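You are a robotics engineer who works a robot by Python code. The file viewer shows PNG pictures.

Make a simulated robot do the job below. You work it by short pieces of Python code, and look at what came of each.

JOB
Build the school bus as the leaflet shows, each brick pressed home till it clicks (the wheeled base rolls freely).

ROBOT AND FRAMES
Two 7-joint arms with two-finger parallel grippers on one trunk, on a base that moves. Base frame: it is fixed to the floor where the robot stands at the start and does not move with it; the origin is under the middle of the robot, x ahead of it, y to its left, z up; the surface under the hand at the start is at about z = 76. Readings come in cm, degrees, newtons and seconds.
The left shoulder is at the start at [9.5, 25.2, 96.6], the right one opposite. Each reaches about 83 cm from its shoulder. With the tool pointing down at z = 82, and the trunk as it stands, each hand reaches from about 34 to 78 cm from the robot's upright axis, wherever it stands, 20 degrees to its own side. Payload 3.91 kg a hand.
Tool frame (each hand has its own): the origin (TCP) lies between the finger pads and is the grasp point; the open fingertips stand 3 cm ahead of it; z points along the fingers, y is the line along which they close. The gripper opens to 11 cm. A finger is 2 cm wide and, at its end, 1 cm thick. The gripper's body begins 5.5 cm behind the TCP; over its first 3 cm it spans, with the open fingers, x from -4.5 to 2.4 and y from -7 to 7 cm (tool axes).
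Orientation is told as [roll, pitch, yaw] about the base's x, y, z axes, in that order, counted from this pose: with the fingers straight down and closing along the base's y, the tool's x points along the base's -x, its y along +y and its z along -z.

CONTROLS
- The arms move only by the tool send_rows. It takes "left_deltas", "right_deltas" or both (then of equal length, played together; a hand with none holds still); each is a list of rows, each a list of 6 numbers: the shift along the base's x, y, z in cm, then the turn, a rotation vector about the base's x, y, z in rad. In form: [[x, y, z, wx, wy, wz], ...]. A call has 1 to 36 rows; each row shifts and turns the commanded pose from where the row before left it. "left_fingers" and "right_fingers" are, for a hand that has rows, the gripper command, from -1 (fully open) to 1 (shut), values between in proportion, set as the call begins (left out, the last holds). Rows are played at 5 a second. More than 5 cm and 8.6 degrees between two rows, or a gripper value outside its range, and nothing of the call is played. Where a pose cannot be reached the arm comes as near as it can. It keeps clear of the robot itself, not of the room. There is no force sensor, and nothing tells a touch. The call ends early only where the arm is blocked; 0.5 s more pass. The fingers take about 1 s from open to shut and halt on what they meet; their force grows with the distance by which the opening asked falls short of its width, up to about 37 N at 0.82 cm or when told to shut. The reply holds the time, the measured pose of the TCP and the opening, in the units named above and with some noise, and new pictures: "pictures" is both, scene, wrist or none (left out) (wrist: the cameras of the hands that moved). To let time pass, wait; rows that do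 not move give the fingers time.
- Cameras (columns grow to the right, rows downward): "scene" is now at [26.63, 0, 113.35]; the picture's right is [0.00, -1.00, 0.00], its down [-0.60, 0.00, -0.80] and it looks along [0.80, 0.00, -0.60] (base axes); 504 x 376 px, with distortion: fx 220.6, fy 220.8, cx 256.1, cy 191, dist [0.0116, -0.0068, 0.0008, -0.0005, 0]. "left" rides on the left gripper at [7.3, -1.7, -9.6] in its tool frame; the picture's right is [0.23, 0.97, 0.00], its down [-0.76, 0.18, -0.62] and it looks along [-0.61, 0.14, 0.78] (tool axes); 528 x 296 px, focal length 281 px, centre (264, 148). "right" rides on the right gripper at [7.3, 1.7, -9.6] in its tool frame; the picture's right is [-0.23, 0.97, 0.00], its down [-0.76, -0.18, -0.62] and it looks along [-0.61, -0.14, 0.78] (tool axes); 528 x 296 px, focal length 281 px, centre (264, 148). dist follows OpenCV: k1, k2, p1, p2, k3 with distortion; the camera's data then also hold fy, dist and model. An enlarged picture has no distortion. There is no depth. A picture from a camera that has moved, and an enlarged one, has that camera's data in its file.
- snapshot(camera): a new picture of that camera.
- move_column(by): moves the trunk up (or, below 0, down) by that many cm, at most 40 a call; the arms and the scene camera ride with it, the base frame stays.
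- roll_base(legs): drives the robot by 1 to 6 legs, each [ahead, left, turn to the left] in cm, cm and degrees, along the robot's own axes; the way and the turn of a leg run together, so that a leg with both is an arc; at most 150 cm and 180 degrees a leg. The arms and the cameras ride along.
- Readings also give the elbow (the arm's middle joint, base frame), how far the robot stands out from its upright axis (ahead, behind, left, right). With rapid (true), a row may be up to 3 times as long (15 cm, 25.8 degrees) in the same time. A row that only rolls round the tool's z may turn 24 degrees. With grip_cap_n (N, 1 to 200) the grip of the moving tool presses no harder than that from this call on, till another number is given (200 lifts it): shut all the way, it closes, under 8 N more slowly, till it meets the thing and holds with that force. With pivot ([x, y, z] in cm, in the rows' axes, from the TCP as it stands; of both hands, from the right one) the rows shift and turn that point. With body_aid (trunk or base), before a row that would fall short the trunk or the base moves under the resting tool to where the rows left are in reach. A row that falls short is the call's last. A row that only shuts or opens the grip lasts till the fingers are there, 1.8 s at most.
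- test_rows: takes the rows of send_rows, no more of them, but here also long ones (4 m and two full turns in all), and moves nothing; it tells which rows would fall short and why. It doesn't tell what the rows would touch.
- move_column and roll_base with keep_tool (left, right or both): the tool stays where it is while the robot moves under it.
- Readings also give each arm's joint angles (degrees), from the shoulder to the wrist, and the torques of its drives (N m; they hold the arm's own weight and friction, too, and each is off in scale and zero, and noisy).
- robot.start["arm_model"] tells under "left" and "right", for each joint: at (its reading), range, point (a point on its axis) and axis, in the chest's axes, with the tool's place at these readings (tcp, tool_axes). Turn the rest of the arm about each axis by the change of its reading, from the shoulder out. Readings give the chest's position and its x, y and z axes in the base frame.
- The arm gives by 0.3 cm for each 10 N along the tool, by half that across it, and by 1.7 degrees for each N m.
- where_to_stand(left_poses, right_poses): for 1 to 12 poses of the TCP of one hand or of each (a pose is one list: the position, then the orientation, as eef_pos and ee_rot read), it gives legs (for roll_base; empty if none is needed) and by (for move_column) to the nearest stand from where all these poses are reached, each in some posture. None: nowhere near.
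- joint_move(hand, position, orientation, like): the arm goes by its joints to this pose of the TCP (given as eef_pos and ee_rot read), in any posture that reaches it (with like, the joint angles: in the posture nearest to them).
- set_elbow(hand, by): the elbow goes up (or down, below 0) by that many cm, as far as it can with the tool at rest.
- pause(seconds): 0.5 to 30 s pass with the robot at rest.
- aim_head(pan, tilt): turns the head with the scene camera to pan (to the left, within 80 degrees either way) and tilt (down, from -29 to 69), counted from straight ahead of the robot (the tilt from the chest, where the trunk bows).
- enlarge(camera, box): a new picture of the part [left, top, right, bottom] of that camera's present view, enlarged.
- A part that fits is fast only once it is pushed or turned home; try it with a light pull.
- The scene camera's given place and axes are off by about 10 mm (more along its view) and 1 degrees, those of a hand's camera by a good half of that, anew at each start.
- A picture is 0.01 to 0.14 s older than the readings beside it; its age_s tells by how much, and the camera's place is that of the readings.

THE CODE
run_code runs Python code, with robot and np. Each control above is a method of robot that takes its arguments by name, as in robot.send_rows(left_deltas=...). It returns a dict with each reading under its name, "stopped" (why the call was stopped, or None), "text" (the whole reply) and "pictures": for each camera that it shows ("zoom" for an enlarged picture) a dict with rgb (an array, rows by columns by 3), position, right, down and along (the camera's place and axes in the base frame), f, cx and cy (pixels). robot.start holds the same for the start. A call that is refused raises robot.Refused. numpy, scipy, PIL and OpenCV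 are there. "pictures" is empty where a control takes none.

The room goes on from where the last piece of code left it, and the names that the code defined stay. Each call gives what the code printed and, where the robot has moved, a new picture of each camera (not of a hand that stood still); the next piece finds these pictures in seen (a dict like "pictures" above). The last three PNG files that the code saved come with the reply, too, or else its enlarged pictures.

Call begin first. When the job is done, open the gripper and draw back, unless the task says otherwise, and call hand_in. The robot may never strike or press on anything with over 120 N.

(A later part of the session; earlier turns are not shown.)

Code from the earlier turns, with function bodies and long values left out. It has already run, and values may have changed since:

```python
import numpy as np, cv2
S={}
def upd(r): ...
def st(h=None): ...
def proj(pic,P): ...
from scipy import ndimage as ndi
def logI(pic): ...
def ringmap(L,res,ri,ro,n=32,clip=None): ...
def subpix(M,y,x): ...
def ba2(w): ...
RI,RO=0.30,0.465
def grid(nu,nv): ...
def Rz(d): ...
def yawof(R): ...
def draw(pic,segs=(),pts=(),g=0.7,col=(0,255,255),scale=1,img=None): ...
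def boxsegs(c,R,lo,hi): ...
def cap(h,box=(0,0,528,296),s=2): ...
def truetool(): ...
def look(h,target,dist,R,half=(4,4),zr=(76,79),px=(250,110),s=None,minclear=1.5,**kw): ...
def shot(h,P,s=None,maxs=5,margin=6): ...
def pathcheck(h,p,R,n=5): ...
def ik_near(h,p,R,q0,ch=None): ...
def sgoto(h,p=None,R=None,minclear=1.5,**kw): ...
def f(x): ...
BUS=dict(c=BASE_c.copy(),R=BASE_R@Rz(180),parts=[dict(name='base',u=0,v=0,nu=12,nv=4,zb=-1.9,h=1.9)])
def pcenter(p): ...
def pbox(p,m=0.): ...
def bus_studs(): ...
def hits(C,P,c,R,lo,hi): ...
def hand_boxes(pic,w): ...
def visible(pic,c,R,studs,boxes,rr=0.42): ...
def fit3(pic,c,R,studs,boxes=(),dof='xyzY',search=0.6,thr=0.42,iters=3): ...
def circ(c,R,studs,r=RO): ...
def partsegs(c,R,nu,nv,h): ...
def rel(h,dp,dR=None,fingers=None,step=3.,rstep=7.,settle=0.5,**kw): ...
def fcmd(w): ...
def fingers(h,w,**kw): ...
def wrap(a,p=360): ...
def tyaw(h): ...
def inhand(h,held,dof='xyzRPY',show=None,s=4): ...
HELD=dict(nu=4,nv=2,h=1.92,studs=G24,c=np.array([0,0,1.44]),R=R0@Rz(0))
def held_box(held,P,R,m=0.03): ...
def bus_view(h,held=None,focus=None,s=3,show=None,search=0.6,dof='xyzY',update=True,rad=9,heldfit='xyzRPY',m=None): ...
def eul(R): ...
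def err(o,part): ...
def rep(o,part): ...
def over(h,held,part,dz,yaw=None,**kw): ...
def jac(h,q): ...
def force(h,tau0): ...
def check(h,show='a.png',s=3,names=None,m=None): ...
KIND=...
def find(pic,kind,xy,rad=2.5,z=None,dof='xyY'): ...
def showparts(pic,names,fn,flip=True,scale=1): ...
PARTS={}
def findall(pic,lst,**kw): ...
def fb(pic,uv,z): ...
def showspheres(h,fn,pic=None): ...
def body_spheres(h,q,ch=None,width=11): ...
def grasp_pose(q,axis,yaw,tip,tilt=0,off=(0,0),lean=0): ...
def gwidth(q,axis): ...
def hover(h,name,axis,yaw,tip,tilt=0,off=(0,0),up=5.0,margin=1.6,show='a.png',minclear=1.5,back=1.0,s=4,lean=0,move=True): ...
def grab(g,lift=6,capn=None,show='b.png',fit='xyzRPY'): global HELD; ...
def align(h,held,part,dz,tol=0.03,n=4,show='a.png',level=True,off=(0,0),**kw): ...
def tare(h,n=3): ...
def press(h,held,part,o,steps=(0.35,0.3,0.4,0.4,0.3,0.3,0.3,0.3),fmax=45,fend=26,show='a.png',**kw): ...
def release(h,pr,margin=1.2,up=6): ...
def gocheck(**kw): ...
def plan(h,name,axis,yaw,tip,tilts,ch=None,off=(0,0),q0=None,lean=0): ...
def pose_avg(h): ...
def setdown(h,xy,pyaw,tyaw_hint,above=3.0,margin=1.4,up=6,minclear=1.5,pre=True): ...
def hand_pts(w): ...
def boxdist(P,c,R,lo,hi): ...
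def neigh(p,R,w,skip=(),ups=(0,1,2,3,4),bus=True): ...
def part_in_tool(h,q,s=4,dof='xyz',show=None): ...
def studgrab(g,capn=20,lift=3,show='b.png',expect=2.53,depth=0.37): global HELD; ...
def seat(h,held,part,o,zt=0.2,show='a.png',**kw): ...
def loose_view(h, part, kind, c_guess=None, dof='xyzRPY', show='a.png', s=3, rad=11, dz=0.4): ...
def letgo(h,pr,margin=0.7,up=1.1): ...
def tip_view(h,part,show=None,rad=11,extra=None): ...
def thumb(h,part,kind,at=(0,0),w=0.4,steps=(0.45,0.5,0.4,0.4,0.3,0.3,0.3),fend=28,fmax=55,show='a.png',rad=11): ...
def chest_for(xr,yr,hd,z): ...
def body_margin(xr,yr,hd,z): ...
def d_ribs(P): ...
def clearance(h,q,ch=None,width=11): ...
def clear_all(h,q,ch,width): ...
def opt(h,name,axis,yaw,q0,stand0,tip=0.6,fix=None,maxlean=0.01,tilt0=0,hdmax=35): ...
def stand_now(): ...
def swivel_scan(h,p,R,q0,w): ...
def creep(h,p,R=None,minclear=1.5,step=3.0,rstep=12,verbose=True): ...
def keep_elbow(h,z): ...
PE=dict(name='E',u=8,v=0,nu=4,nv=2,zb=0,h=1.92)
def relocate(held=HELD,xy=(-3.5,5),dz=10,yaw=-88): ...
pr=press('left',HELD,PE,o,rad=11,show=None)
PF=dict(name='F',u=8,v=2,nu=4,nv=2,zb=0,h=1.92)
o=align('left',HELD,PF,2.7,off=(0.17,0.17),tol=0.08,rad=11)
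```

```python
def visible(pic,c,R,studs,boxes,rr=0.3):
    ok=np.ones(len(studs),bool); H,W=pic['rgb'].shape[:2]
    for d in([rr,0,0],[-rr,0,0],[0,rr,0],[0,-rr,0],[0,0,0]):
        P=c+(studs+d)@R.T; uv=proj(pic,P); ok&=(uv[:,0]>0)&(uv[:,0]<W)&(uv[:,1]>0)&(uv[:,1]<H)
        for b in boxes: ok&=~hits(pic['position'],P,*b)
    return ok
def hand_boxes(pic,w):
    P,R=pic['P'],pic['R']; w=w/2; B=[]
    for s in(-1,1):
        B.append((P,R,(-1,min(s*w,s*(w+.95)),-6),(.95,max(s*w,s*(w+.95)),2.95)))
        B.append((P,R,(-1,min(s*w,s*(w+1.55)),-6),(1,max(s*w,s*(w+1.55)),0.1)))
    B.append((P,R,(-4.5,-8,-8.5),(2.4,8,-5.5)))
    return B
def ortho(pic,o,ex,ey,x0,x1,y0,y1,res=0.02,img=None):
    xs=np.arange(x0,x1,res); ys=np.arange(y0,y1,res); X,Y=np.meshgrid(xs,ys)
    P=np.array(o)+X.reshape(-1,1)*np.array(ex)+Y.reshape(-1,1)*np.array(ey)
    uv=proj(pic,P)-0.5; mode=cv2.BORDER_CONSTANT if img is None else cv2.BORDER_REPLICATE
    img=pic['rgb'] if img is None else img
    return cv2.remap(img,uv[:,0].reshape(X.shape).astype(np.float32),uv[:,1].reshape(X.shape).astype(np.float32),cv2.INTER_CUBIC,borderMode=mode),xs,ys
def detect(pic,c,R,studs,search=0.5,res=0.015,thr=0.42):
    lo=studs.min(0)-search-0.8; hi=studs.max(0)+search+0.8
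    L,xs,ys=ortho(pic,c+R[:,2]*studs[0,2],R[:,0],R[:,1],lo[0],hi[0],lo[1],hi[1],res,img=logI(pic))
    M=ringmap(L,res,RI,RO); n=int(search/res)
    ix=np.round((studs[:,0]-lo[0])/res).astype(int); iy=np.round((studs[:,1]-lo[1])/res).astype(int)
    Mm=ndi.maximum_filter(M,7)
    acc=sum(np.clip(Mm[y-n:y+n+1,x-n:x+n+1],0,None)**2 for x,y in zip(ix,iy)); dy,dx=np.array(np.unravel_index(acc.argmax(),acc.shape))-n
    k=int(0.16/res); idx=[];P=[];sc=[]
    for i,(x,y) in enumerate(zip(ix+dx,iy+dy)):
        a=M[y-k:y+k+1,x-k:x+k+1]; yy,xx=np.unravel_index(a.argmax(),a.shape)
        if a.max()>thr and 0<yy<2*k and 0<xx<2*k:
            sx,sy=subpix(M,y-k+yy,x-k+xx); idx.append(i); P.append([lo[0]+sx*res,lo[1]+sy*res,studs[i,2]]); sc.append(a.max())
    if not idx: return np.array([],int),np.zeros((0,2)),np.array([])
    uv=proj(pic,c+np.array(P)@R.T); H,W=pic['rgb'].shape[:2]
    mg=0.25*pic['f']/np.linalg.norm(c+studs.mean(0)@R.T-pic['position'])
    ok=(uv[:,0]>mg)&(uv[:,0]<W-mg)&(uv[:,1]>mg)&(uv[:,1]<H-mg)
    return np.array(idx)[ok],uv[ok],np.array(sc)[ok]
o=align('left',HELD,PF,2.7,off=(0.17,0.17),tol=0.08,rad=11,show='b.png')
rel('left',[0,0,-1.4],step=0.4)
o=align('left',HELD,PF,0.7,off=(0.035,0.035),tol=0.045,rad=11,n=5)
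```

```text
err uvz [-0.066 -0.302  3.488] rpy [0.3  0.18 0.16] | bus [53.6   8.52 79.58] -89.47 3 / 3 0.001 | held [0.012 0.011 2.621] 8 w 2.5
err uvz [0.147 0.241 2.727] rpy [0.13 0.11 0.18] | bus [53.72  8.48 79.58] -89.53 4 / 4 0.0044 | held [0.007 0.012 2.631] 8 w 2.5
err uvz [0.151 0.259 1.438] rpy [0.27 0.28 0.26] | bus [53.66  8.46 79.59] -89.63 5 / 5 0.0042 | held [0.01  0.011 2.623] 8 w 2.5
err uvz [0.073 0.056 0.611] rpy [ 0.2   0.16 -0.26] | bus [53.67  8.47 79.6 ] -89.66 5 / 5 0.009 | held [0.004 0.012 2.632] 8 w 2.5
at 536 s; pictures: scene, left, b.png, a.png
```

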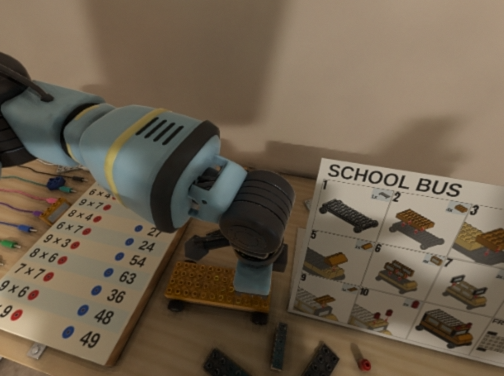

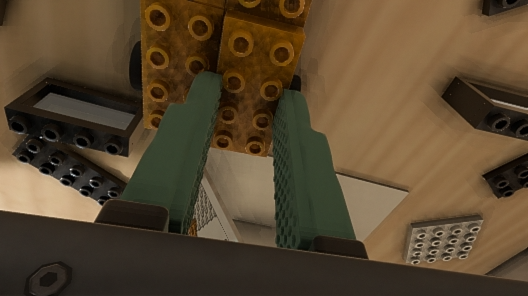

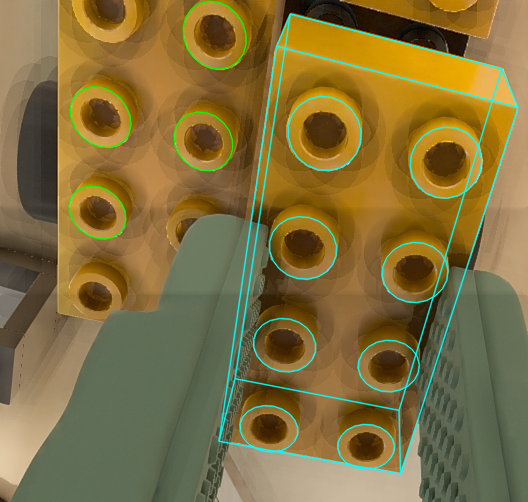

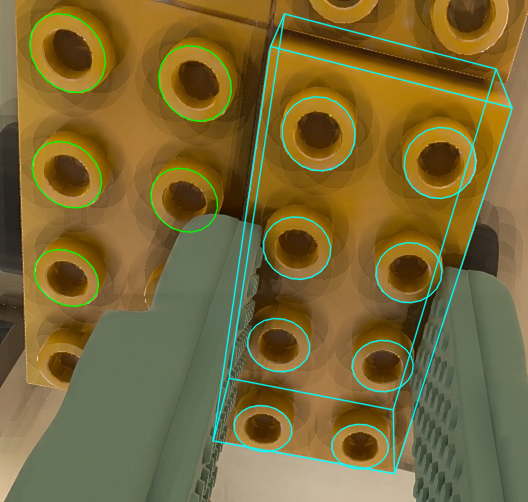

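```python
o=align('left',HELD,PF,0.62,off=(0.015,0.015),tol=0.04,rad=11,n=4)
pr=seat('left',HELD,PF,o,rad=11,show=None)
letgo('left',pr)
o=loose_view('left',PF,'Y'); e,a=rep(o,PF)
if np.abs(e[:2]).max()<0.08 and e[2]<0.55 and np.abs(a).max()<1.6:
    ok=thumb('left',PF,'Y',show=None); print(ok)
    if ok:
        BUS['parts'].append(PF); PARTS['Y6']['placed']=True; rel('left',[0,0,4],settle=0); gocheck(show='b.png')
```

```text
err uvz [0.073 0.056 0.611] rpy [ 0.06  0.18 -0.26] | bus [53.67  8.47 79.6 ] -89.64 5 / 5 0.0094 | held [0.005 0.013 2.632] 8 w 2.5
err uvz [0.051 0.008 0.647] rpy [ 0.27  0.11 -0.15] | bus [53.61  8.47 79.61] -89.73 5 / 5 0.0106 | held [2.000e-03 1.200e-02 2.637e+00] 8 w 2.5
cmd 0.42 F [0.2 0.8 0. ] err uvz [0.043 0.004 0.372] rpy [ 0.04  0.2  -0.09] | bus [53.66  8.47 79.59] -89.8 4 / 4 0.0014 | held [0.005 0.013 2.63 ] 8 w 2.5
cmd 0.2 F [-0.5 -0.2  4.6] err uvz [0.041 0.007 0.357] rpy [-0.07  0.1  -0.07] | bus [53.66  8.43 79.59] -89.81 4 / 4 0.0018 | held [0.004 0.013 2.632] 8 w 2.5
err uvz [-0.01   0.017  0.393] rpy [-0.17  0.27  0.07] | bus [53.65  8.42 79.68] -89.92 5 / 5 0.0024 | held [-0.027 -0.038  3.626] 8 w 3.2
tip [-0.03  0.05  1.04] 7
tip [-0.01 -0.06  0.72] 7
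cmd 0.27 F [-0.4 -0.4  3.1] tip [-0.008 -0.044  0.331] 7 bus [53.63  8.39 79.58]
cmd -0.23 F [ 0.1 -0.7 12.6] tip [-0.009 -0.05   0.295] 7 bus [53.75  8.35 79.68]
cmd -0.63 F [-2.8 -0.5 17.5] tip [ 0.002 -0.048  0.028] 8 bus [53.64  8.34 79.65]
cmd -1.03 F [-3.7  0.1 25.7] tip [-0.016 -0.042 -0.039] 7 bus [53.7   8.18 79.66]
cmd -1.33 F [-2.7 -0.7 30.7] tip [-0.015 -0.043 -0.04 ] 7 bus [53.66  8.21 79.59]
True
bus [53.44  8.45 79.67] [ -0.23   0.25 -89.84] 46 / 46 0.0037
   A [-0.006  0.001  0.021] 0.01 6 0.0026
   B [-0.007 -0.004  0.018] -0.0 8 0.0013
   C [ 0.002  0.002 -0.002] 0.02 8 0.0022
   D [-0.     0.001 -0.001] 0.01 8 0.0018
   E [ 0.003 -0.003 -0.004] -0.04 8 0.0027
   F [-0.014 -0.001  0.014] 0.01 8 0.0044
at 557 s; pictures: scene, left, a.png, b.png
```

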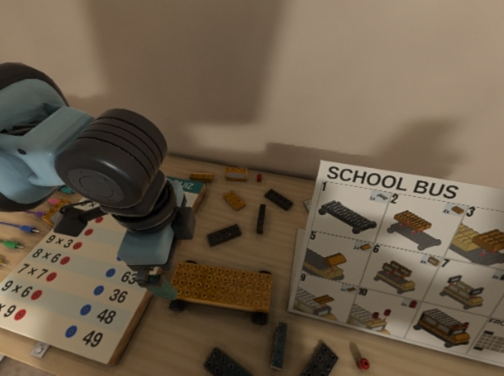

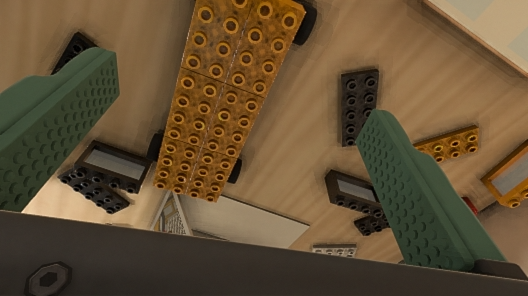

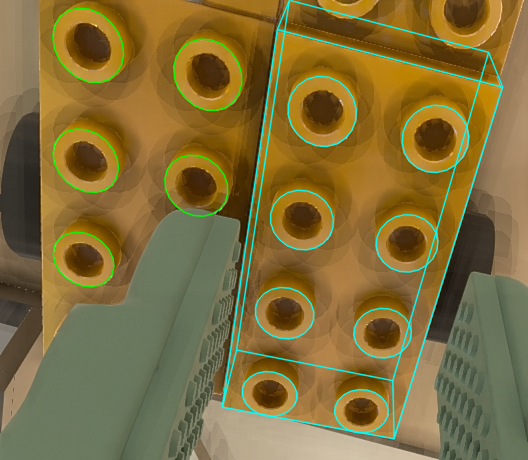

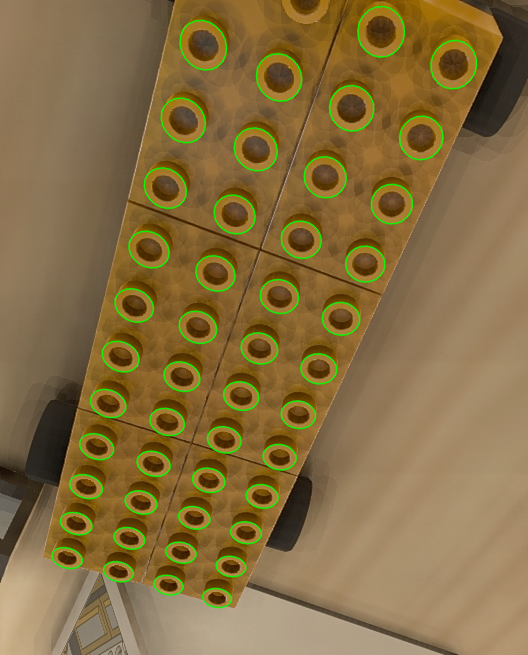

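```python
def studgrab(g,capn=20,lift=1.0,show='b.png',expect=2.53,depth=0.37,xoff=0.0):
    global HELD
    h=g['h']; K=KIND[g['q']['kind']]; d=g['p']-g['P']-g['R'][:,0]*xoff; dR=g['R']@g['Rt'].T
    rel(h,[d[0],d[1],d[2]+0.6],dR,step=1.0)
    for k in range(4):
        ct,i=part_in_tool(h,g['q']); print(' pre',ct.round(3),i['n'])
        if i['n']<2: raise RuntimeError('lost part')
        e=ct-[xoff,0,2.98-depth]
        if k and abs(e[2])<0.045 and abs(e[0])<0.1 and abs(e[1])<0.15: break
        if k<3: rel(h,g['R']@e,step=0.5)
    w=fingers(h,0,grip_cap_n=capn); upd(robot.pause(seconds=0.5)); print('grip',w)
    HELD=dict(K,c=ct*[1,0,1],R=g['R'].T@g['q']['R'],name=g['name'],kind=g['q']['kind'],nmin=2)
    if abs(w-expect)>0.35: raise RuntimeError('grip width off')
    rel(h,[0,0,lift],step=0.8)
    c,R,i=inhand(h,HELD,show=show); print('  shift',(c-HELD['c']).round(2),eul(HELD['R'].T@R).round(2))
    if np.abs(c-HELD['c']).max()>0.3 or i['n']<4: raise RuntimeError('in-hand off')
    HELD['c'],HELD['R']=c,R
P1=dict(name='P1',u=0,v=0,nu=5,nv=2,zb=1.92,h=0.64); P2=dict(P1,name='P2',v=2); P3=dict(P1,name='P3',u=5); P4=dict(P1,name='P4',u=5,v=2)
sgoto('left',[65,13,89],[0,0,-58])
g=hover('left','K3','v',-58,0.64+0.06,margin=0.8,show=None); print(neigh(g['p'],g['R'],4.0,skip=['K3']))
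studgrab(g,xoff=-0.8)
rel('left',[0,0,8.5],step=1.2)
over('left',HELD,P1,2.5,yaw=-90,step=2,rstep=6); upd(robot.pause(seconds=0.5)); st('left')
o=align('left',HELD,P1,0.7,tol=0.04,rad=11,n=5)
```

```text
K3 at [66.45 11.63 77.09] 122.19 10 / 10 0.0087 moved [0.02 0.04 0.09]
path [(10.21, 'body'), (15.85, 'body')]
{}
 pre [-0.823  0.072  3.17 ] 10
 pre [-0.698  0.026  2.609] 10
 pre [-0.822 -0.097  2.612] 10
grip 2.5
inhand [-0.832 -0.004  2.599] [-1.100e-01 -1.500e-01  1.793e+02] 10 / 10 0.0049
  shift [-0.01 -0.   -0.01] [-0.11 -0.15 -0.7 ]
left [51.7, 14.86, 87.26] [-0.1, 0.1, -89.4] w 2.49 q [129.7, 46.6, -107.0, 140.5, 86.4, -78.5, 4.2] elb [50.6, 45.08, 112.71]
t 571.0 stopped None
err uvz [ 0.033 -0.113  2.533] rpy [ 0.27  0.21 -0.02] | bus [53.42  8.46 79.51] -90.05 12 / 12 0.0091 | held [-0.839 -0.007  2.606] 10 w 2.49
err uvz [-0.077  0.049  0.559] rpy [ 0.38  0.1  -0.03] | bus [53.48  8.39 79.57] -89.99 10 / 10 0.0068 | held [-0.849 -0.007  2.624] 10 w 2.49
err uvz [-0.065 -0.047  0.734] rpy [ 0.37  0.18 -0.04] | bus [53.41  8.38 79.57] -90.03 10 / 10 0.0072 | held [-0.845 -0.007  2.619] 10 w 2.49
err uvz [ 0.042 -0.03   0.728] rpy [ 0.47  0.24 -0.02] | bus [53.45  8.33 79.57] -89.97 10 / 10 0.0073 | held [-0.844 -0.008  2.615] 10 w 2.49
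err uvz [ 0.038 -0.028  0.721] rpy [ 0.45  0.15 -0.02] | bus [53.46  8.33 79.57] -89.98 10 / 10 0.0065 | held [-0.849 -0.007  2.624] 10 w 2.49
at 576 s; pictures: scene, left, b.png, a.png
```

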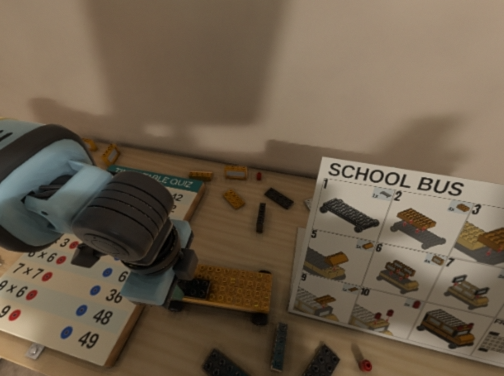

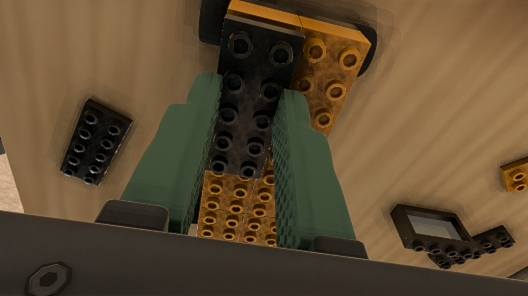

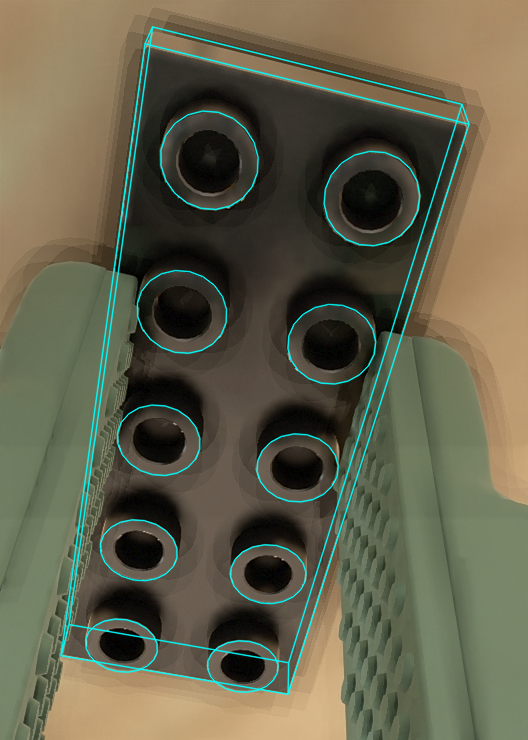

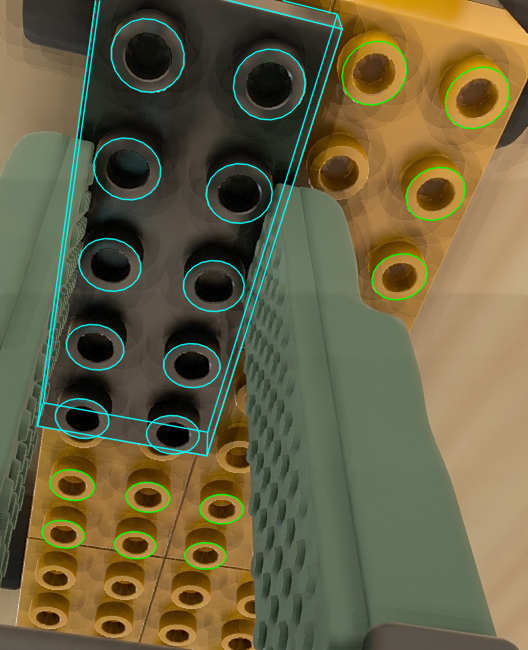

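```python
def finish(part,kind,o,name,zt=0.25,chk=None,**kw):
    pr=seat('left',HELD,part,o,rad=11,show=None,zt=zt)
    if np.abs(pr['e'][:2]).max()>0.09 or pr['e'][2]>0.5: print('not seated well'); return pr
    letgo('left',pr)
    o=loose_view('left',part,kind,show='a.png'); e,a=rep(o,part)
    if np.abs(e[:2]).max()<0.09 and e[2]<0.56 and np.abs(a).max()<1.8:
        ok=thumb('left',part,kind,show=None,**kw); print(ok)
        if ok:
            BUS['parts'].append(part); PARTS[name]['placed']=True; rel('left',[0,0,4],settle=0); gocheck(show='b.png',names=chk)
    else: print('loose part off')
finish(P1,'K',o,'K3',fend=32,chk=['P1','B','D','C'])
```

```text
cmd 0.42 F [ 1.7 -0.2  1.5] err uvz [0.017 0.065 0.485] rpy [ 0.26  0.18 -0.07] | bus [53.41  8.35 79.58] -89.98 10 / 10 0.0074 | held [-0.85  -0.006  2.622] 10 w 2.49
cmd 0.25 F [1.1 0.6 4.7] err uvz [0.021 0.065 0.475] rpy [ 0.25  0.12 -0.06] | bus [53.41  8.33 79.58] -89.99 10 / 10 0.0079 | held [-0.853 -0.006  2.627] 10 w 2.49
err uvz [-0.037  0.023  0.535] rpy [-2.53  0.86  0.14] | bus [53.46  8.44 79.54] -90.02 15 / 15 0.0091 | held [-0.795 -0.011  3.61 ] 10 w 3.17
loose part off
at 582 s; pictures: scene, left, a.png
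```

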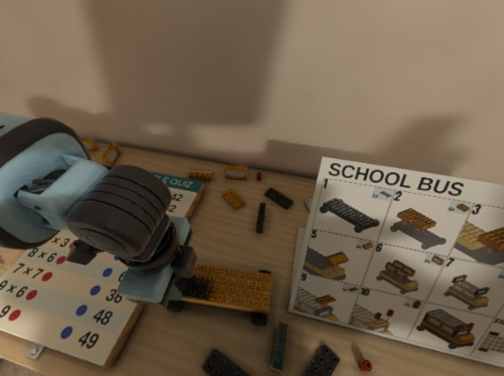

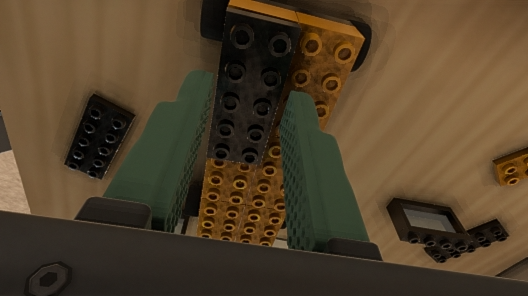

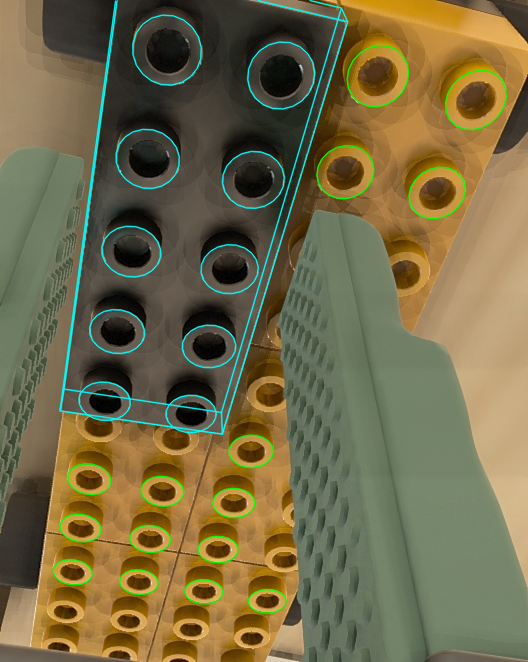

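```python
ok=thumb('left',P1,'K',steps=(0.3,0.2,0.2),show='b.png')
fingers('left',3.2); o=loose_view('left',P1,'K',show='a.png'); e,a=rep(o,P1)
```

```text
tip [-0.81  0.04  1.12] 7
tip [ 0.04 -0.02  0.72] 7
cmd 0.42 F [-0.2 -0.8  1.4] tip [ 0.03  -0.004  0.34 ] 7 bus [53.48  8.56 79.6 ]
cmd 0.22 F [-0.1 -0.5  3.5] tip [ 0.032 -0.004  0.333] 7 bus [53.48  8.56 79.61]
cmd 0.02 F [ 0.  -0.4 11.2] tip [ 0.027 -0.004  0.294] 7 bus [53.47  8.35 79.71]
err uvz [-0.015 -0.021  0.406] rpy [0.23 0.44 0.07] | bus [53.48  8.52 79.49] -89.98 20 / 20 0.0089 | held [-0.01   0.022  4.079] 10 w 3.17
at 590 s; pictures: scene, left, b.png, a.png
```

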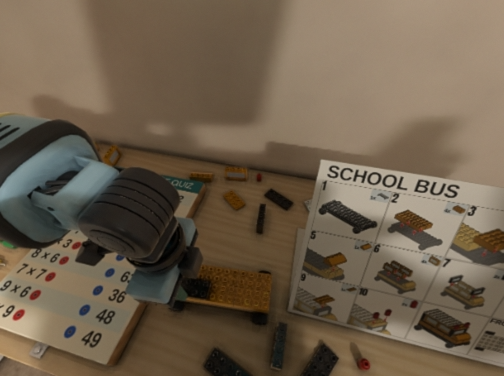

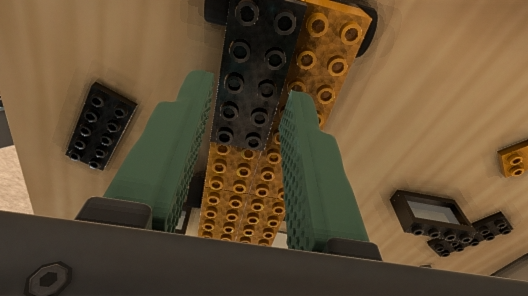

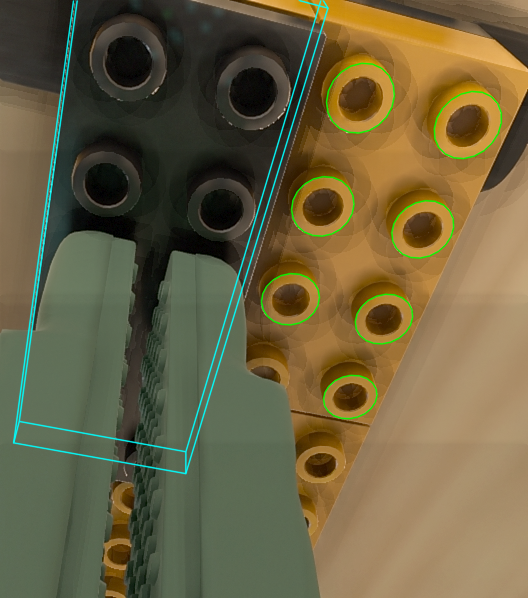

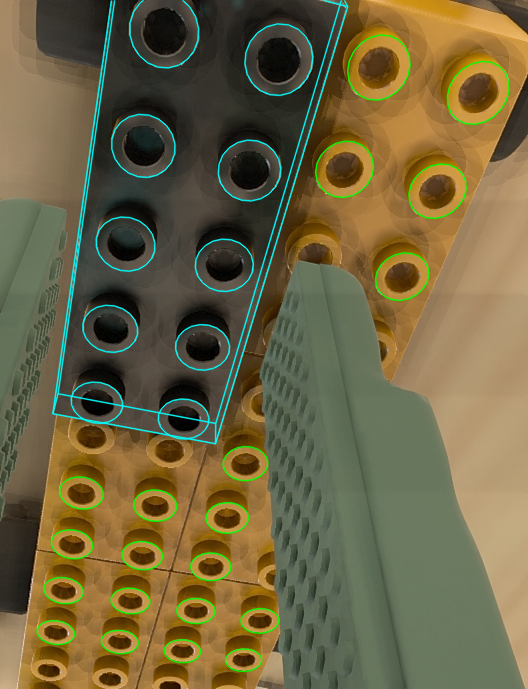

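```python
ok=thumb('left',P1,'K',fend=32,steps=(0.45,0.5,0.5,0.4,0.3,0.3,0.3),show=None); print(ok)
if ok:
    BUS['parts'].append(P1); PARTS['K3']['placed']=True; rel('left',[0,0,4],settle=0); gocheck(show='b.png',names=['P1','B','D','C'])
    for yaw in(57.5,-122.5): plan('left','K4','v',yaw,0.7,(0,))
```

```text
tip [-0.02 -0.03  1.46] 9
tip [0.07 0.   0.69] 8
cmd 0.24 F [ 0.8 -0.3  1.7] tip [ 0.068 -0.005  0.311] 8 bus [53.41  8.43 79.61]
cmd -0.26 F [-0.7  1.  14.7] tip [ 0.066 -0.005  0.3  ] 8 bus [53.5   8.33 79.61]
cmd -0.76 F [-2.2 -0.4 21.4] tip [ 0.065 -0.001 -0.013] 8 bus [53.61  8.27 79.6 ]
cmd -1.16 F [-1.2  0.4 31.7] tip [ 0.065 -0.001 -0.016] 8 bus [53.53  8.18 79.59]
cmd -1.46 F [-1.2  0.8 36. ] tip [ 0.066 -0.    -0.021] 8 bus [53.54  8.17 79.59]
True
bus [53.43  8.5  79.6 ] [ -0.21   0.31 -89.85] 46 / 46 0.0065
   B [-0.003 -0.003  0.009] 0.01 8 0.002
   C [ 0.009  0.004 -0.013] -0.04 6 0.0017
   D [ 0.001  0.002 -0.005] 0.0 8 0.0016
   P1 [-0.014  0.001  0.035] -0.01 8 0.0081
K4 v 0 [79.4 -0.8 79.6] [ 0.  0. 58.] [108.   3. -89.  54.  80. -83. 110.] e 0.0 [(6.43, 'fore'), (1.82, 'body')]
K4 v 0 [79.4 -0.8 79.6] [   0.    0. -122.] [108.   3. -90.  54.  81. -83. -70.] e 0.0 [(6.44, 'fore'), (2.8, 'body')]
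at 603 s; pictures: scene, left, b.png
```

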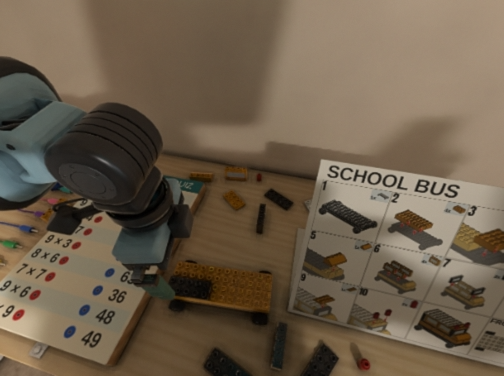

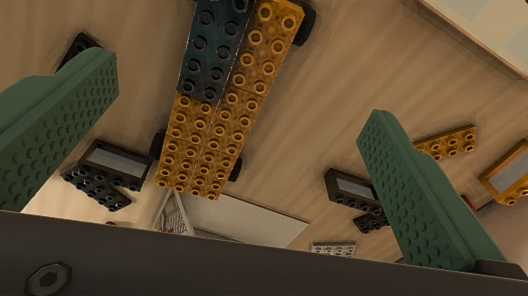

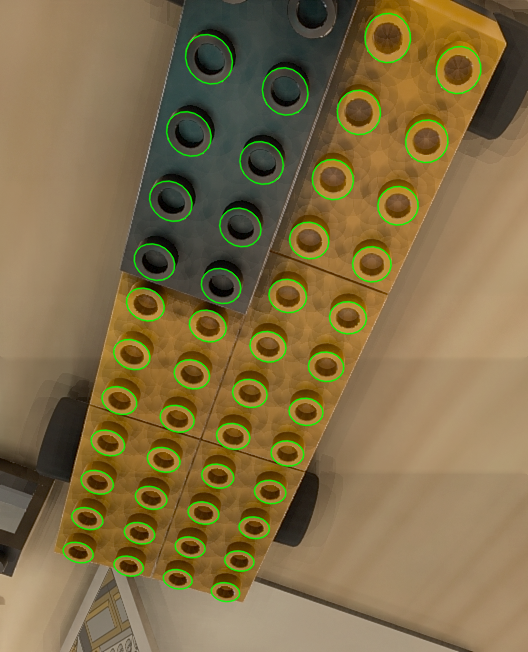

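```python
BIAS=np.array([0,-0.015])
def seat(h,held,part,o,zt=0.25,show='a.png',tries=4,bias=BIAS,tol=0.045,**kw):
    tau=tare(h,2); e,a=err(o,part); zc=e[2]
    for k in range(tries):
        d=np.r_[bias-e[:2],0]*(np.abs(bias-e[:2]).max()>0.03)
        rel(h,o['R']@d+[0,0,0.5-zc]); zc=0.5
        o=bus_view(h,held,pcenter(part),show=show,search=0.35,**kw); print('pre',end=' '); e,a=rep(o,part)
        if np.abs(e[:2]-bias).max()>tol+0.02 and k<tries-1: continue
        rel(h,[0,0,zt-zc]); zc=zt
        o=bus_view(h,held,pcenter(part),show=show,search=0.35,**kw); F=force(h,tau); print('cmd',round(zc,2),'F',F.round(1),end=' '); e,a=rep(o,part)
        if np.abs(e[:2]-bias).max()<tol and e[2]<0.46: break
    return dict(zc=zc,e=e,a=a,tau=tau,o=o)
def finish(part,kind,o,name,zt=0.25,chk=None,bias=BIAS,**kw):
    pr=seat('left',HELD,part,o,rad=11,show=None,zt=zt,bias=bias)
    if np.abs(pr['e'][:2]).max()>0.09 or pr['e'][2]>0.5: print('not seated well'); return pr
    letgo('left',pr)
    o=loose_view('left',part,kind,show='a.png'); e,a=rep(o,part)
    if np.abs(e[:2]).max()<0.09 and e[2]<0.56 and np.abs(a).max()<2.6:
        ok=thumb('left',part,kind,show=None,**kw); print(ok)
        if ok:
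            BUS['parts'].append(part); PARTS[name]['placed']=True; rel('left',[0,0,4],settle=0); gocheck(show='b.png',names=chk)
    else: print('loose part off')
sgoto('left',[74,8,90],[0,0,-110],fingers=fcmd(4))
g=hover('left','K4','v',-122,0.64+0.06,margin=0.8,show=None,back=0); print(neigh(g['p'],g['R'],4.0,skip=['K4']))
studgrab(g,xoff=-0.8,show='c.png')
rel('left',[0,0,8.5],step=1.2)
sgoto('left',[66,10,88.5],[0,0,-100],step=2.5)
over('left',HELD,P2,2.5,yaw=-90,step=2,rstep=6); upd(robot.pause(seconds=0.5)); st('left')
o=align('left',HELD,P2,1.3,off=(0,0.1),tol=0.07,rad=11,n=4)
o=align('left',HELD,P2,0.6,off=(0,0.03),tol=0.05,rad=11,n=4)
```

```text
K4 at [79.64 -0.61 77.03] 57.25 8 / 8 0.006 moved [0.23 0.19 0.03]
path [(6.53, 'fore'), (2.59, 'body')]
{'WK2': 1.99}
 pre [-0.621 -0.146  3.043] 10
 pre [-0.839  0.054  2.641] 10
grip 2.52
inhand [-8.460e-01 -2.000e-03  2.641e+00] [ 1.3000e-01 -1.5000e-01  1.7941e+02] 10 / 10 0.0061
  shift [-0.01 -0.    0.  ] [ 0.13 -0.15 -0.59]
left [54.83, 14.91, 87.37] [0.2, 0.0, -89.5] w 2.52 q [125.9, 46.6, -103.3, 134.7, 86.3, -80.7, -1.3] elb [50.93, 45.31, 111.42]
t 619.5 stopped None
err uvz [-0.014 -0.241  2.627] rpy [ 0.25  0.12 -0.31] | bus [53.47  8.42 79.51] -89.82 10 / 11 0.0087 | held [-0.846 -0.004  2.638] 10 w 2.52
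err uvz [0.045 0.106 1.325] rpy [0.1  0.2  0.16] | bus [53.44  8.39 79.56] -89.85 10 / 11 0.0109 | held [-8.510e-01 -2.000e-03  2.646e+00] 10 w 2.52
err uvz [0.043 0.106 1.326] rpy [0.11 0.2  0.17] | bus [53.44  8.39 79.56] -89.85 10 / 11 0.0103 | held [-8.500e-01 -2.000e-03  2.645e+00] 10 w 2.52
err uvz [-0.109 -0.003  0.508] rpy [0.05 0.28 0.15] | bus [53.5   8.38 79.69] -89.77 8 / 8 0.0148 | held [-0.851 -0.003  2.647] 10 w 2.52
err uvz [0.033 0.01  0.639] rpy [ 0.12  0.23 -0.32] | bus [53.44  8.37 79.64] -89.84 8 / 8 0.0113 | held [-8.510e-01 -1.000e-03  2.647e+00] 10 w 2.52
err uvz [0.015 0.117 0.646] rpy [0.18 0.27 0.15] | bus [53.49  8.39 79.57] -89.76 8 / 8 0.0115 | held [-0.85  -0.003  2.646] 10 w 2.52
at 624 s; pictures: scene, left, c.png, a.png
```

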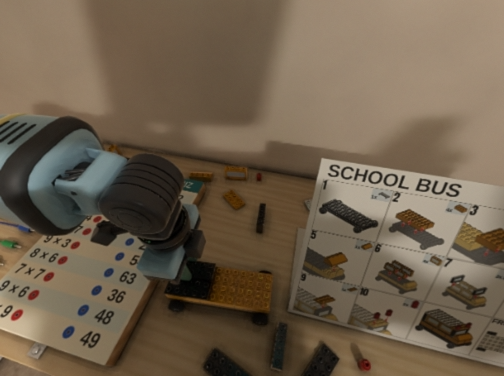

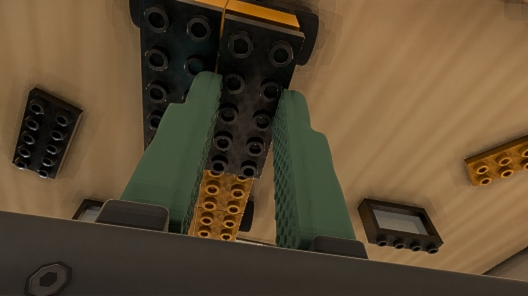

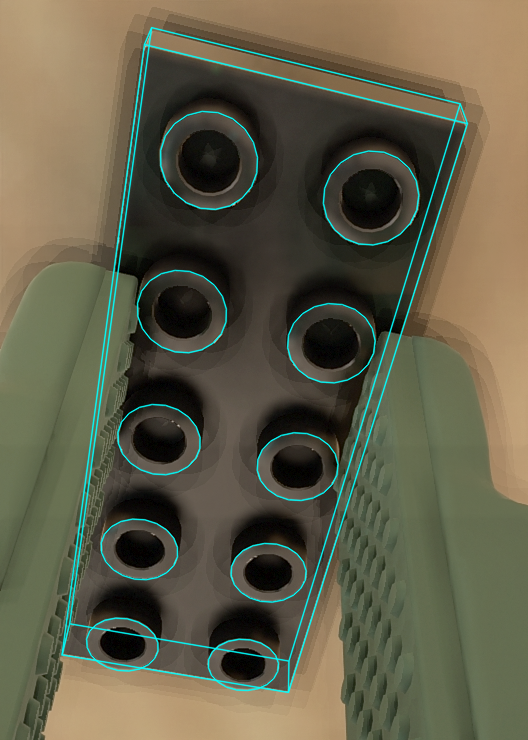

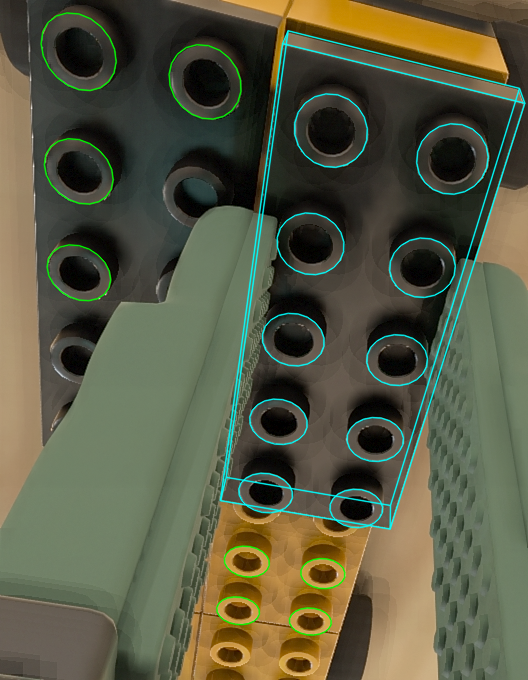

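```python
finish(P2,'K',o,'K4',fend=32,chk=['P1','P2','D','C'],bias=np.array([0,0.0]),steps=(0.45,0.5,0.5,0.4,0.3,0.3,0.3))
```

```text
pre err uvz [-0.017  0.002  0.449] rpy [0.11 0.27 0.15] | bus [53.45  8.38 79.57] -89.76 8 / 8 0.0137 | held [-8.490e-01 -2.000e-03  2.642e+00] 10 w 2.52
cmd 0.25 F [-0.5 -0.4  5.4] err uvz [-0.011  0.009  0.393] rpy [ 0.15  0.09 -0.05] | bus [53.39  8.29 79.6 ] -89.73 8 / 8 0.0128 | held [-8.560e-01 -1.000e-03  2.655e+00] 10 w 2.52
err uvz [-0.031  0.011  0.437] rpy [ 0.47  0.39 -0.06] | bus [53.35  8.31 79.54] -89.2 9 / 10 0.0095 | held [-0.883 -0.153  3.634] 10 w 3.16
tip [-0.91  0.15  1.06] 11
tip [0.06 0.01 0.73] 9
cmd 0.28 F [-0.3  0.2  1.3] tip [0.046 0.018 0.367] 9 bus [53.38  8.39 79.64]
cmd -0.22 F [-0.9  0.7 14.6] tip [0.042 0.015 0.34 ] 9 bus [53.34  8.17 79.57]
cmd -0.72 F [-1.3 -0.5 23.8] tip [0.042 0.011 0.273] 9 bus [53.34  8.16 79.61]
cmd -1.12 F [-1.1  1.  29.5] tip [0.052 0.018 0.01 ] 10 bus [53.44  8.27 79.58]
cmd -1.42 F [-1.9  0.8 34.3] tip [0.051 0.018 0.005] 10 bus [53.27  8.16 79.6 ]
True
bus [53.37  8.48 79.57] [-4.000e-02  3.400e-01 -8.938e+01] 47 / 47 0.009
   C [-0.003  0.003  0.004] 0.03 6 0.0027
   D [-0.008  0.001  0.007] -0.01 6 0.0012
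   P1 [-0.005  0.003  0.016] -0.07 9 0.011
   P2 [-0.008 -0.007  0.02 ] -0.06 10 0.0066
at 643 s; pictures: scene, left, a.png, b.png
```

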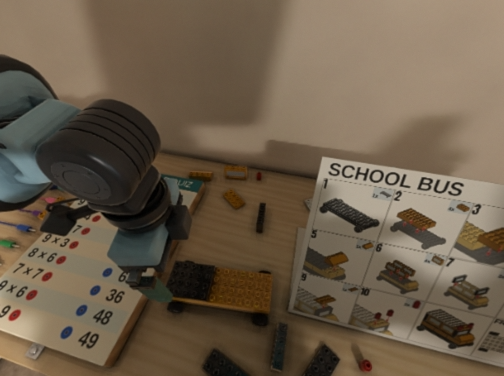

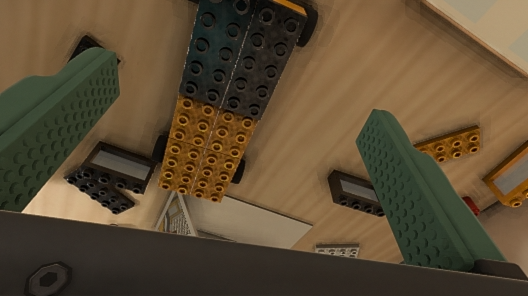

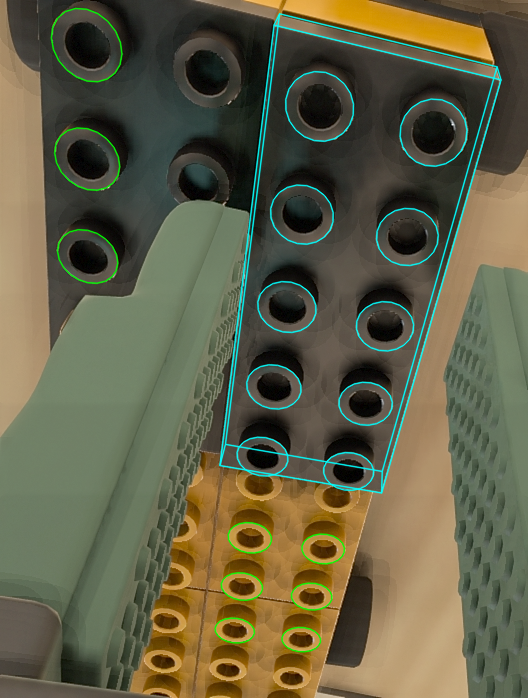

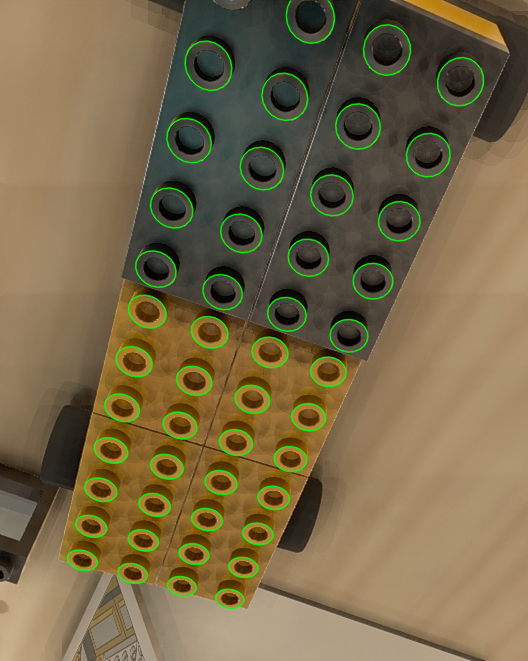

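```python
sgoto('left',[60,18,96],None)
r=upd(robot.roll_base(legs=[[-14,0,0]])); print(S['robot x, y, heading'],r['stopped'],S['chest position']); st('left')
sgoto('left',[42,7,89],[0,0,-113],fingers=fcmd(4))
g=hover('left','K1','v',-113,0.64+0.06,margin=0.8,show=None,back=0.5); print(neigh(g['p'],g['R'],4.0,skip=['K1']))
studgrab(g,xoff=-0.8,show='c.png')
rel('left',[0,0,8.5],step=1.2)
over('left',HELD,P3,2.5,yaw=-90,step=2,rstep=6); upd(robot.pause(seconds=0.5)); st('left')
o=align('left',HELD,P3,1.3,off=(0.12,0),tol=0.08,rad=11,n=4)
o=align('left',HELD,P3,0.62,off=(0.04,0.0),tol=0.07,rad=11,n=3)
```

```text
[4.72, -1.93, -0.1] None [10.05, -2.18, 110.87]
left [46.22, 17.9, 95.85] [-0.3, 0.2, -80.0] w 10.94 q [133.8, 50.4, -96.5, 124.7, 100.0, -88.7, -6.2] elb [35.11, 46.6, 115.25]
t 646.1 stopped None
K1 at [41.36  4.37 77.  ] 67.04 10 / 10 0.0081 moved [ 0.03 -0.13 -0.  ]
path [(10.33, 'body'), (40.87, 'body')]
{}
 pre [-0.827  0.054  3.118] 10
 pre [-0.848  0.055  2.602] 10
grip 2.49
inhand [-0.852 -0.011  2.585] [ 3.0000e-02 -3.9000e-01  1.7914e+02] 10 / 10 0.0073
  shift [-0.   -0.01 -0.02] [ 0.03 -0.39 -0.86]
left [51.64, 7.06, 87.1] [0.1, 0.1, -88.8] w 2.49 q [122.4, 28.4, -99.6, 107.0, 89.6, -81.4, -10.2] elb [42.63, 36.11, 110.87]
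t 660.3 stopped None
err uvz [-0.193 -0.249  2.289] rpy [ 0.29  0.42 -0.31] | bus [53.46  8.35 79.63] -89.43 8 / 8 0.0072 | held [-0.864 -0.01   2.605] 10 w 2.49
err uvz [0.154 0.027 1.302] rpy [0.33 0.47 0.25] | bus [53.46  8.35 79.62] -89.49 10 / 10 0.0049 | held [-0.871 -0.009  2.616] 10 w 2.49
err uvz [0.151 0.027 1.306] rpy [0.32 0.5  0.25] | bus [53.45  8.35 79.62] -89.49 10 / 10 0.0053 | held [-0.868 -0.009  2.611] 10 w 2.49
err uvz [0.131 0.087 0.61 ] rpy [ 0.3   0.42 -0.27] | bus [53.58  8.39 79.63] -89.48 10 / 10 0.0076 | held [-0.869 -0.009  2.614] 10 w 2.49
err uvz [0.042 0.069 0.618] rpy [0.32 0.45 0.24] | bus [53.45  8.38 79.54] -89.36 9 / 9 0.0046 | held [-0.869 -0.01   2.613] 10 w 2.49
at 665 s; pictures: scene, right, left, c.png, a.png
```

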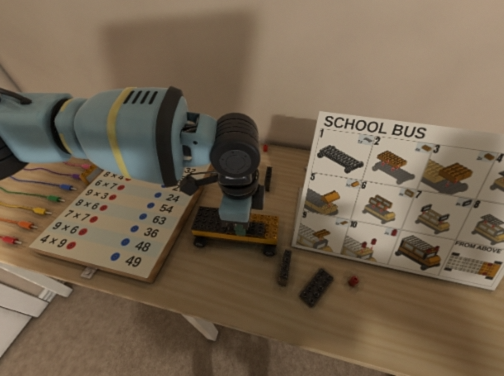

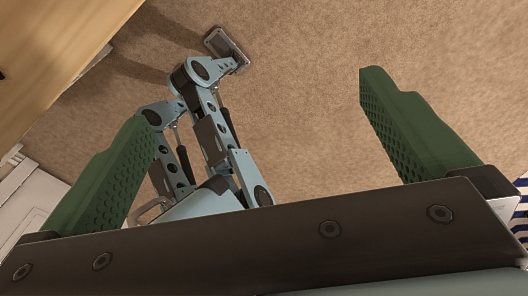

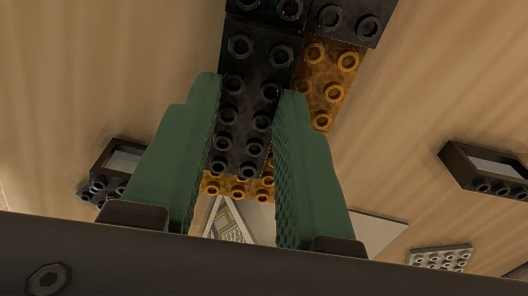

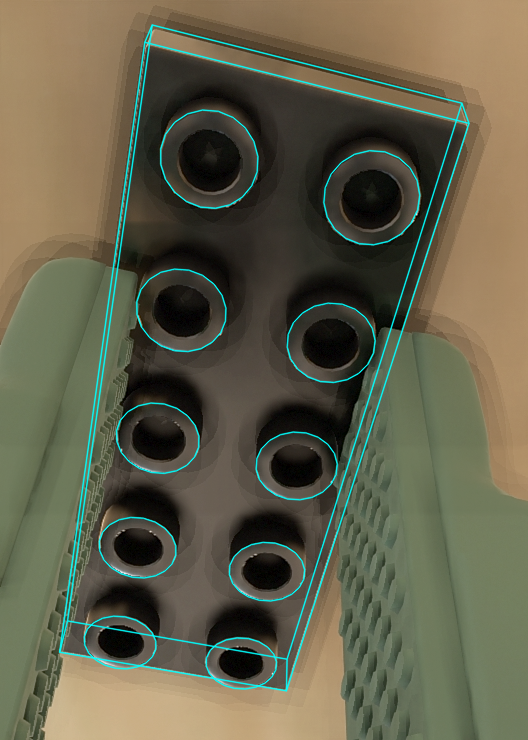

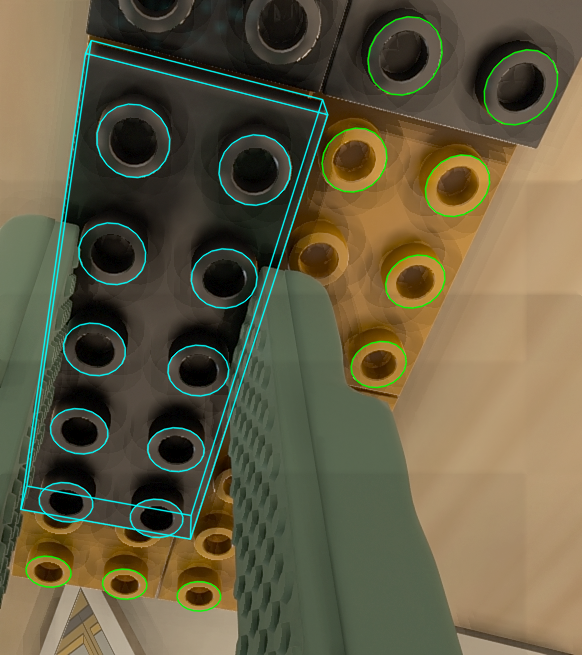

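```python
finish(P3,'K',o,'K1',fend=32,chk=['P1','P2','P3','D','F'],bias=np.array([0,-0.01]),steps=(0.45,0.5,0.5,0.4,0.3,0.3,0.3))
if PARTS['K1'].get('placed'):
    sgoto('left',[44,-4,91],[0,0,-50],fingers=fcmd(4))
    g=hover('left','K2','v',-36,0.64+0.06,margin=0.8,show=None,back=0.5); print(neigh(g['p']+g['R'][:,0]*0.8,g['R'],4.0,skip=['K2']))
```

```text
pre err uvz [-0.039 -0.042  0.508] rpy [0.17 0.43 0.18] | bus [53.52  8.35 79.53] -89.37 9 / 9 0.0054 | held [-0.87  -0.01   2.614] 10 w 2.49
cmd 0.25 F [-0.8  0.6  2.6] err uvz [-0.    -0.017  0.392] rpy [0.29 0.24 0.09] | bus [53.49  8.35 79.63] -89.56 9 / 9 0.0059 | held [-0.871 -0.009  2.617] 10 w 2.49
err uvz [-0.019 -0.021  0.432] rpy [0.38 0.53 0.14] | bus [53.51  8.33 79.58] -89.46 10 / 10 0.0054 | held [-0.911  0.005  3.627] 10 w 3.18
tip [-0.92 -0.05  1.07] 9
tip [ 0.03 -0.07  0.72] 7
cmd 0.27 F [-0.6 -0.1  3.3] tip [ 0.013 -0.081  0.341] 7 bus [53.48  8.3  79.58]
cmd -0.23 F [-0.4 -1.  11.8] tip [ 0.014 -0.082  0.322] 7 bus [53.53  8.21 79.64]
cmd -0.73 F [-1.4  0.2 22.5] tip [ 0.014 -0.085  0.278] 7 bus [53.47  8.14 79.55]
cmd -1.13 F [-1.3  0.5 24.7] tip [ 0.01  -0.079  0.002] 7 bus [53.55  8.13 79.54]
cmd -1.43 F [-4.3  0.2 32.1] tip [ 0.012 -0.076 -0.005] 7 bus [53.55  8.12 79.55]
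True
bus [53.4   8.47 79.62] [ -0.12   0.29 -89.36] 46 / 46 0.0064
   D [ 0.001  0.003 -0.006] -0.01 6 0.0008
   F [-0.01  -0.002  0.01 ] -0.06 8 0.0034
   P1 [-0.002  0.001  0.009] 0.02 8 0.0054
   P2 [-0.003 -0.003  0.004] -0.02 10 0.0081
   P3 [ 0.001  0.    -0.001] -0.06 10 0.0042
K2 at [ 43.88 -10.46  77.04] 143.75 10 / 10 0.008 moved [ 0.29 -0.03  0.04]
path [(5.54, 'body'), (37.25, 'body')]
{'WK1': 2.05}
at 688 s; pictures: scene, left, a.png, b.png
```

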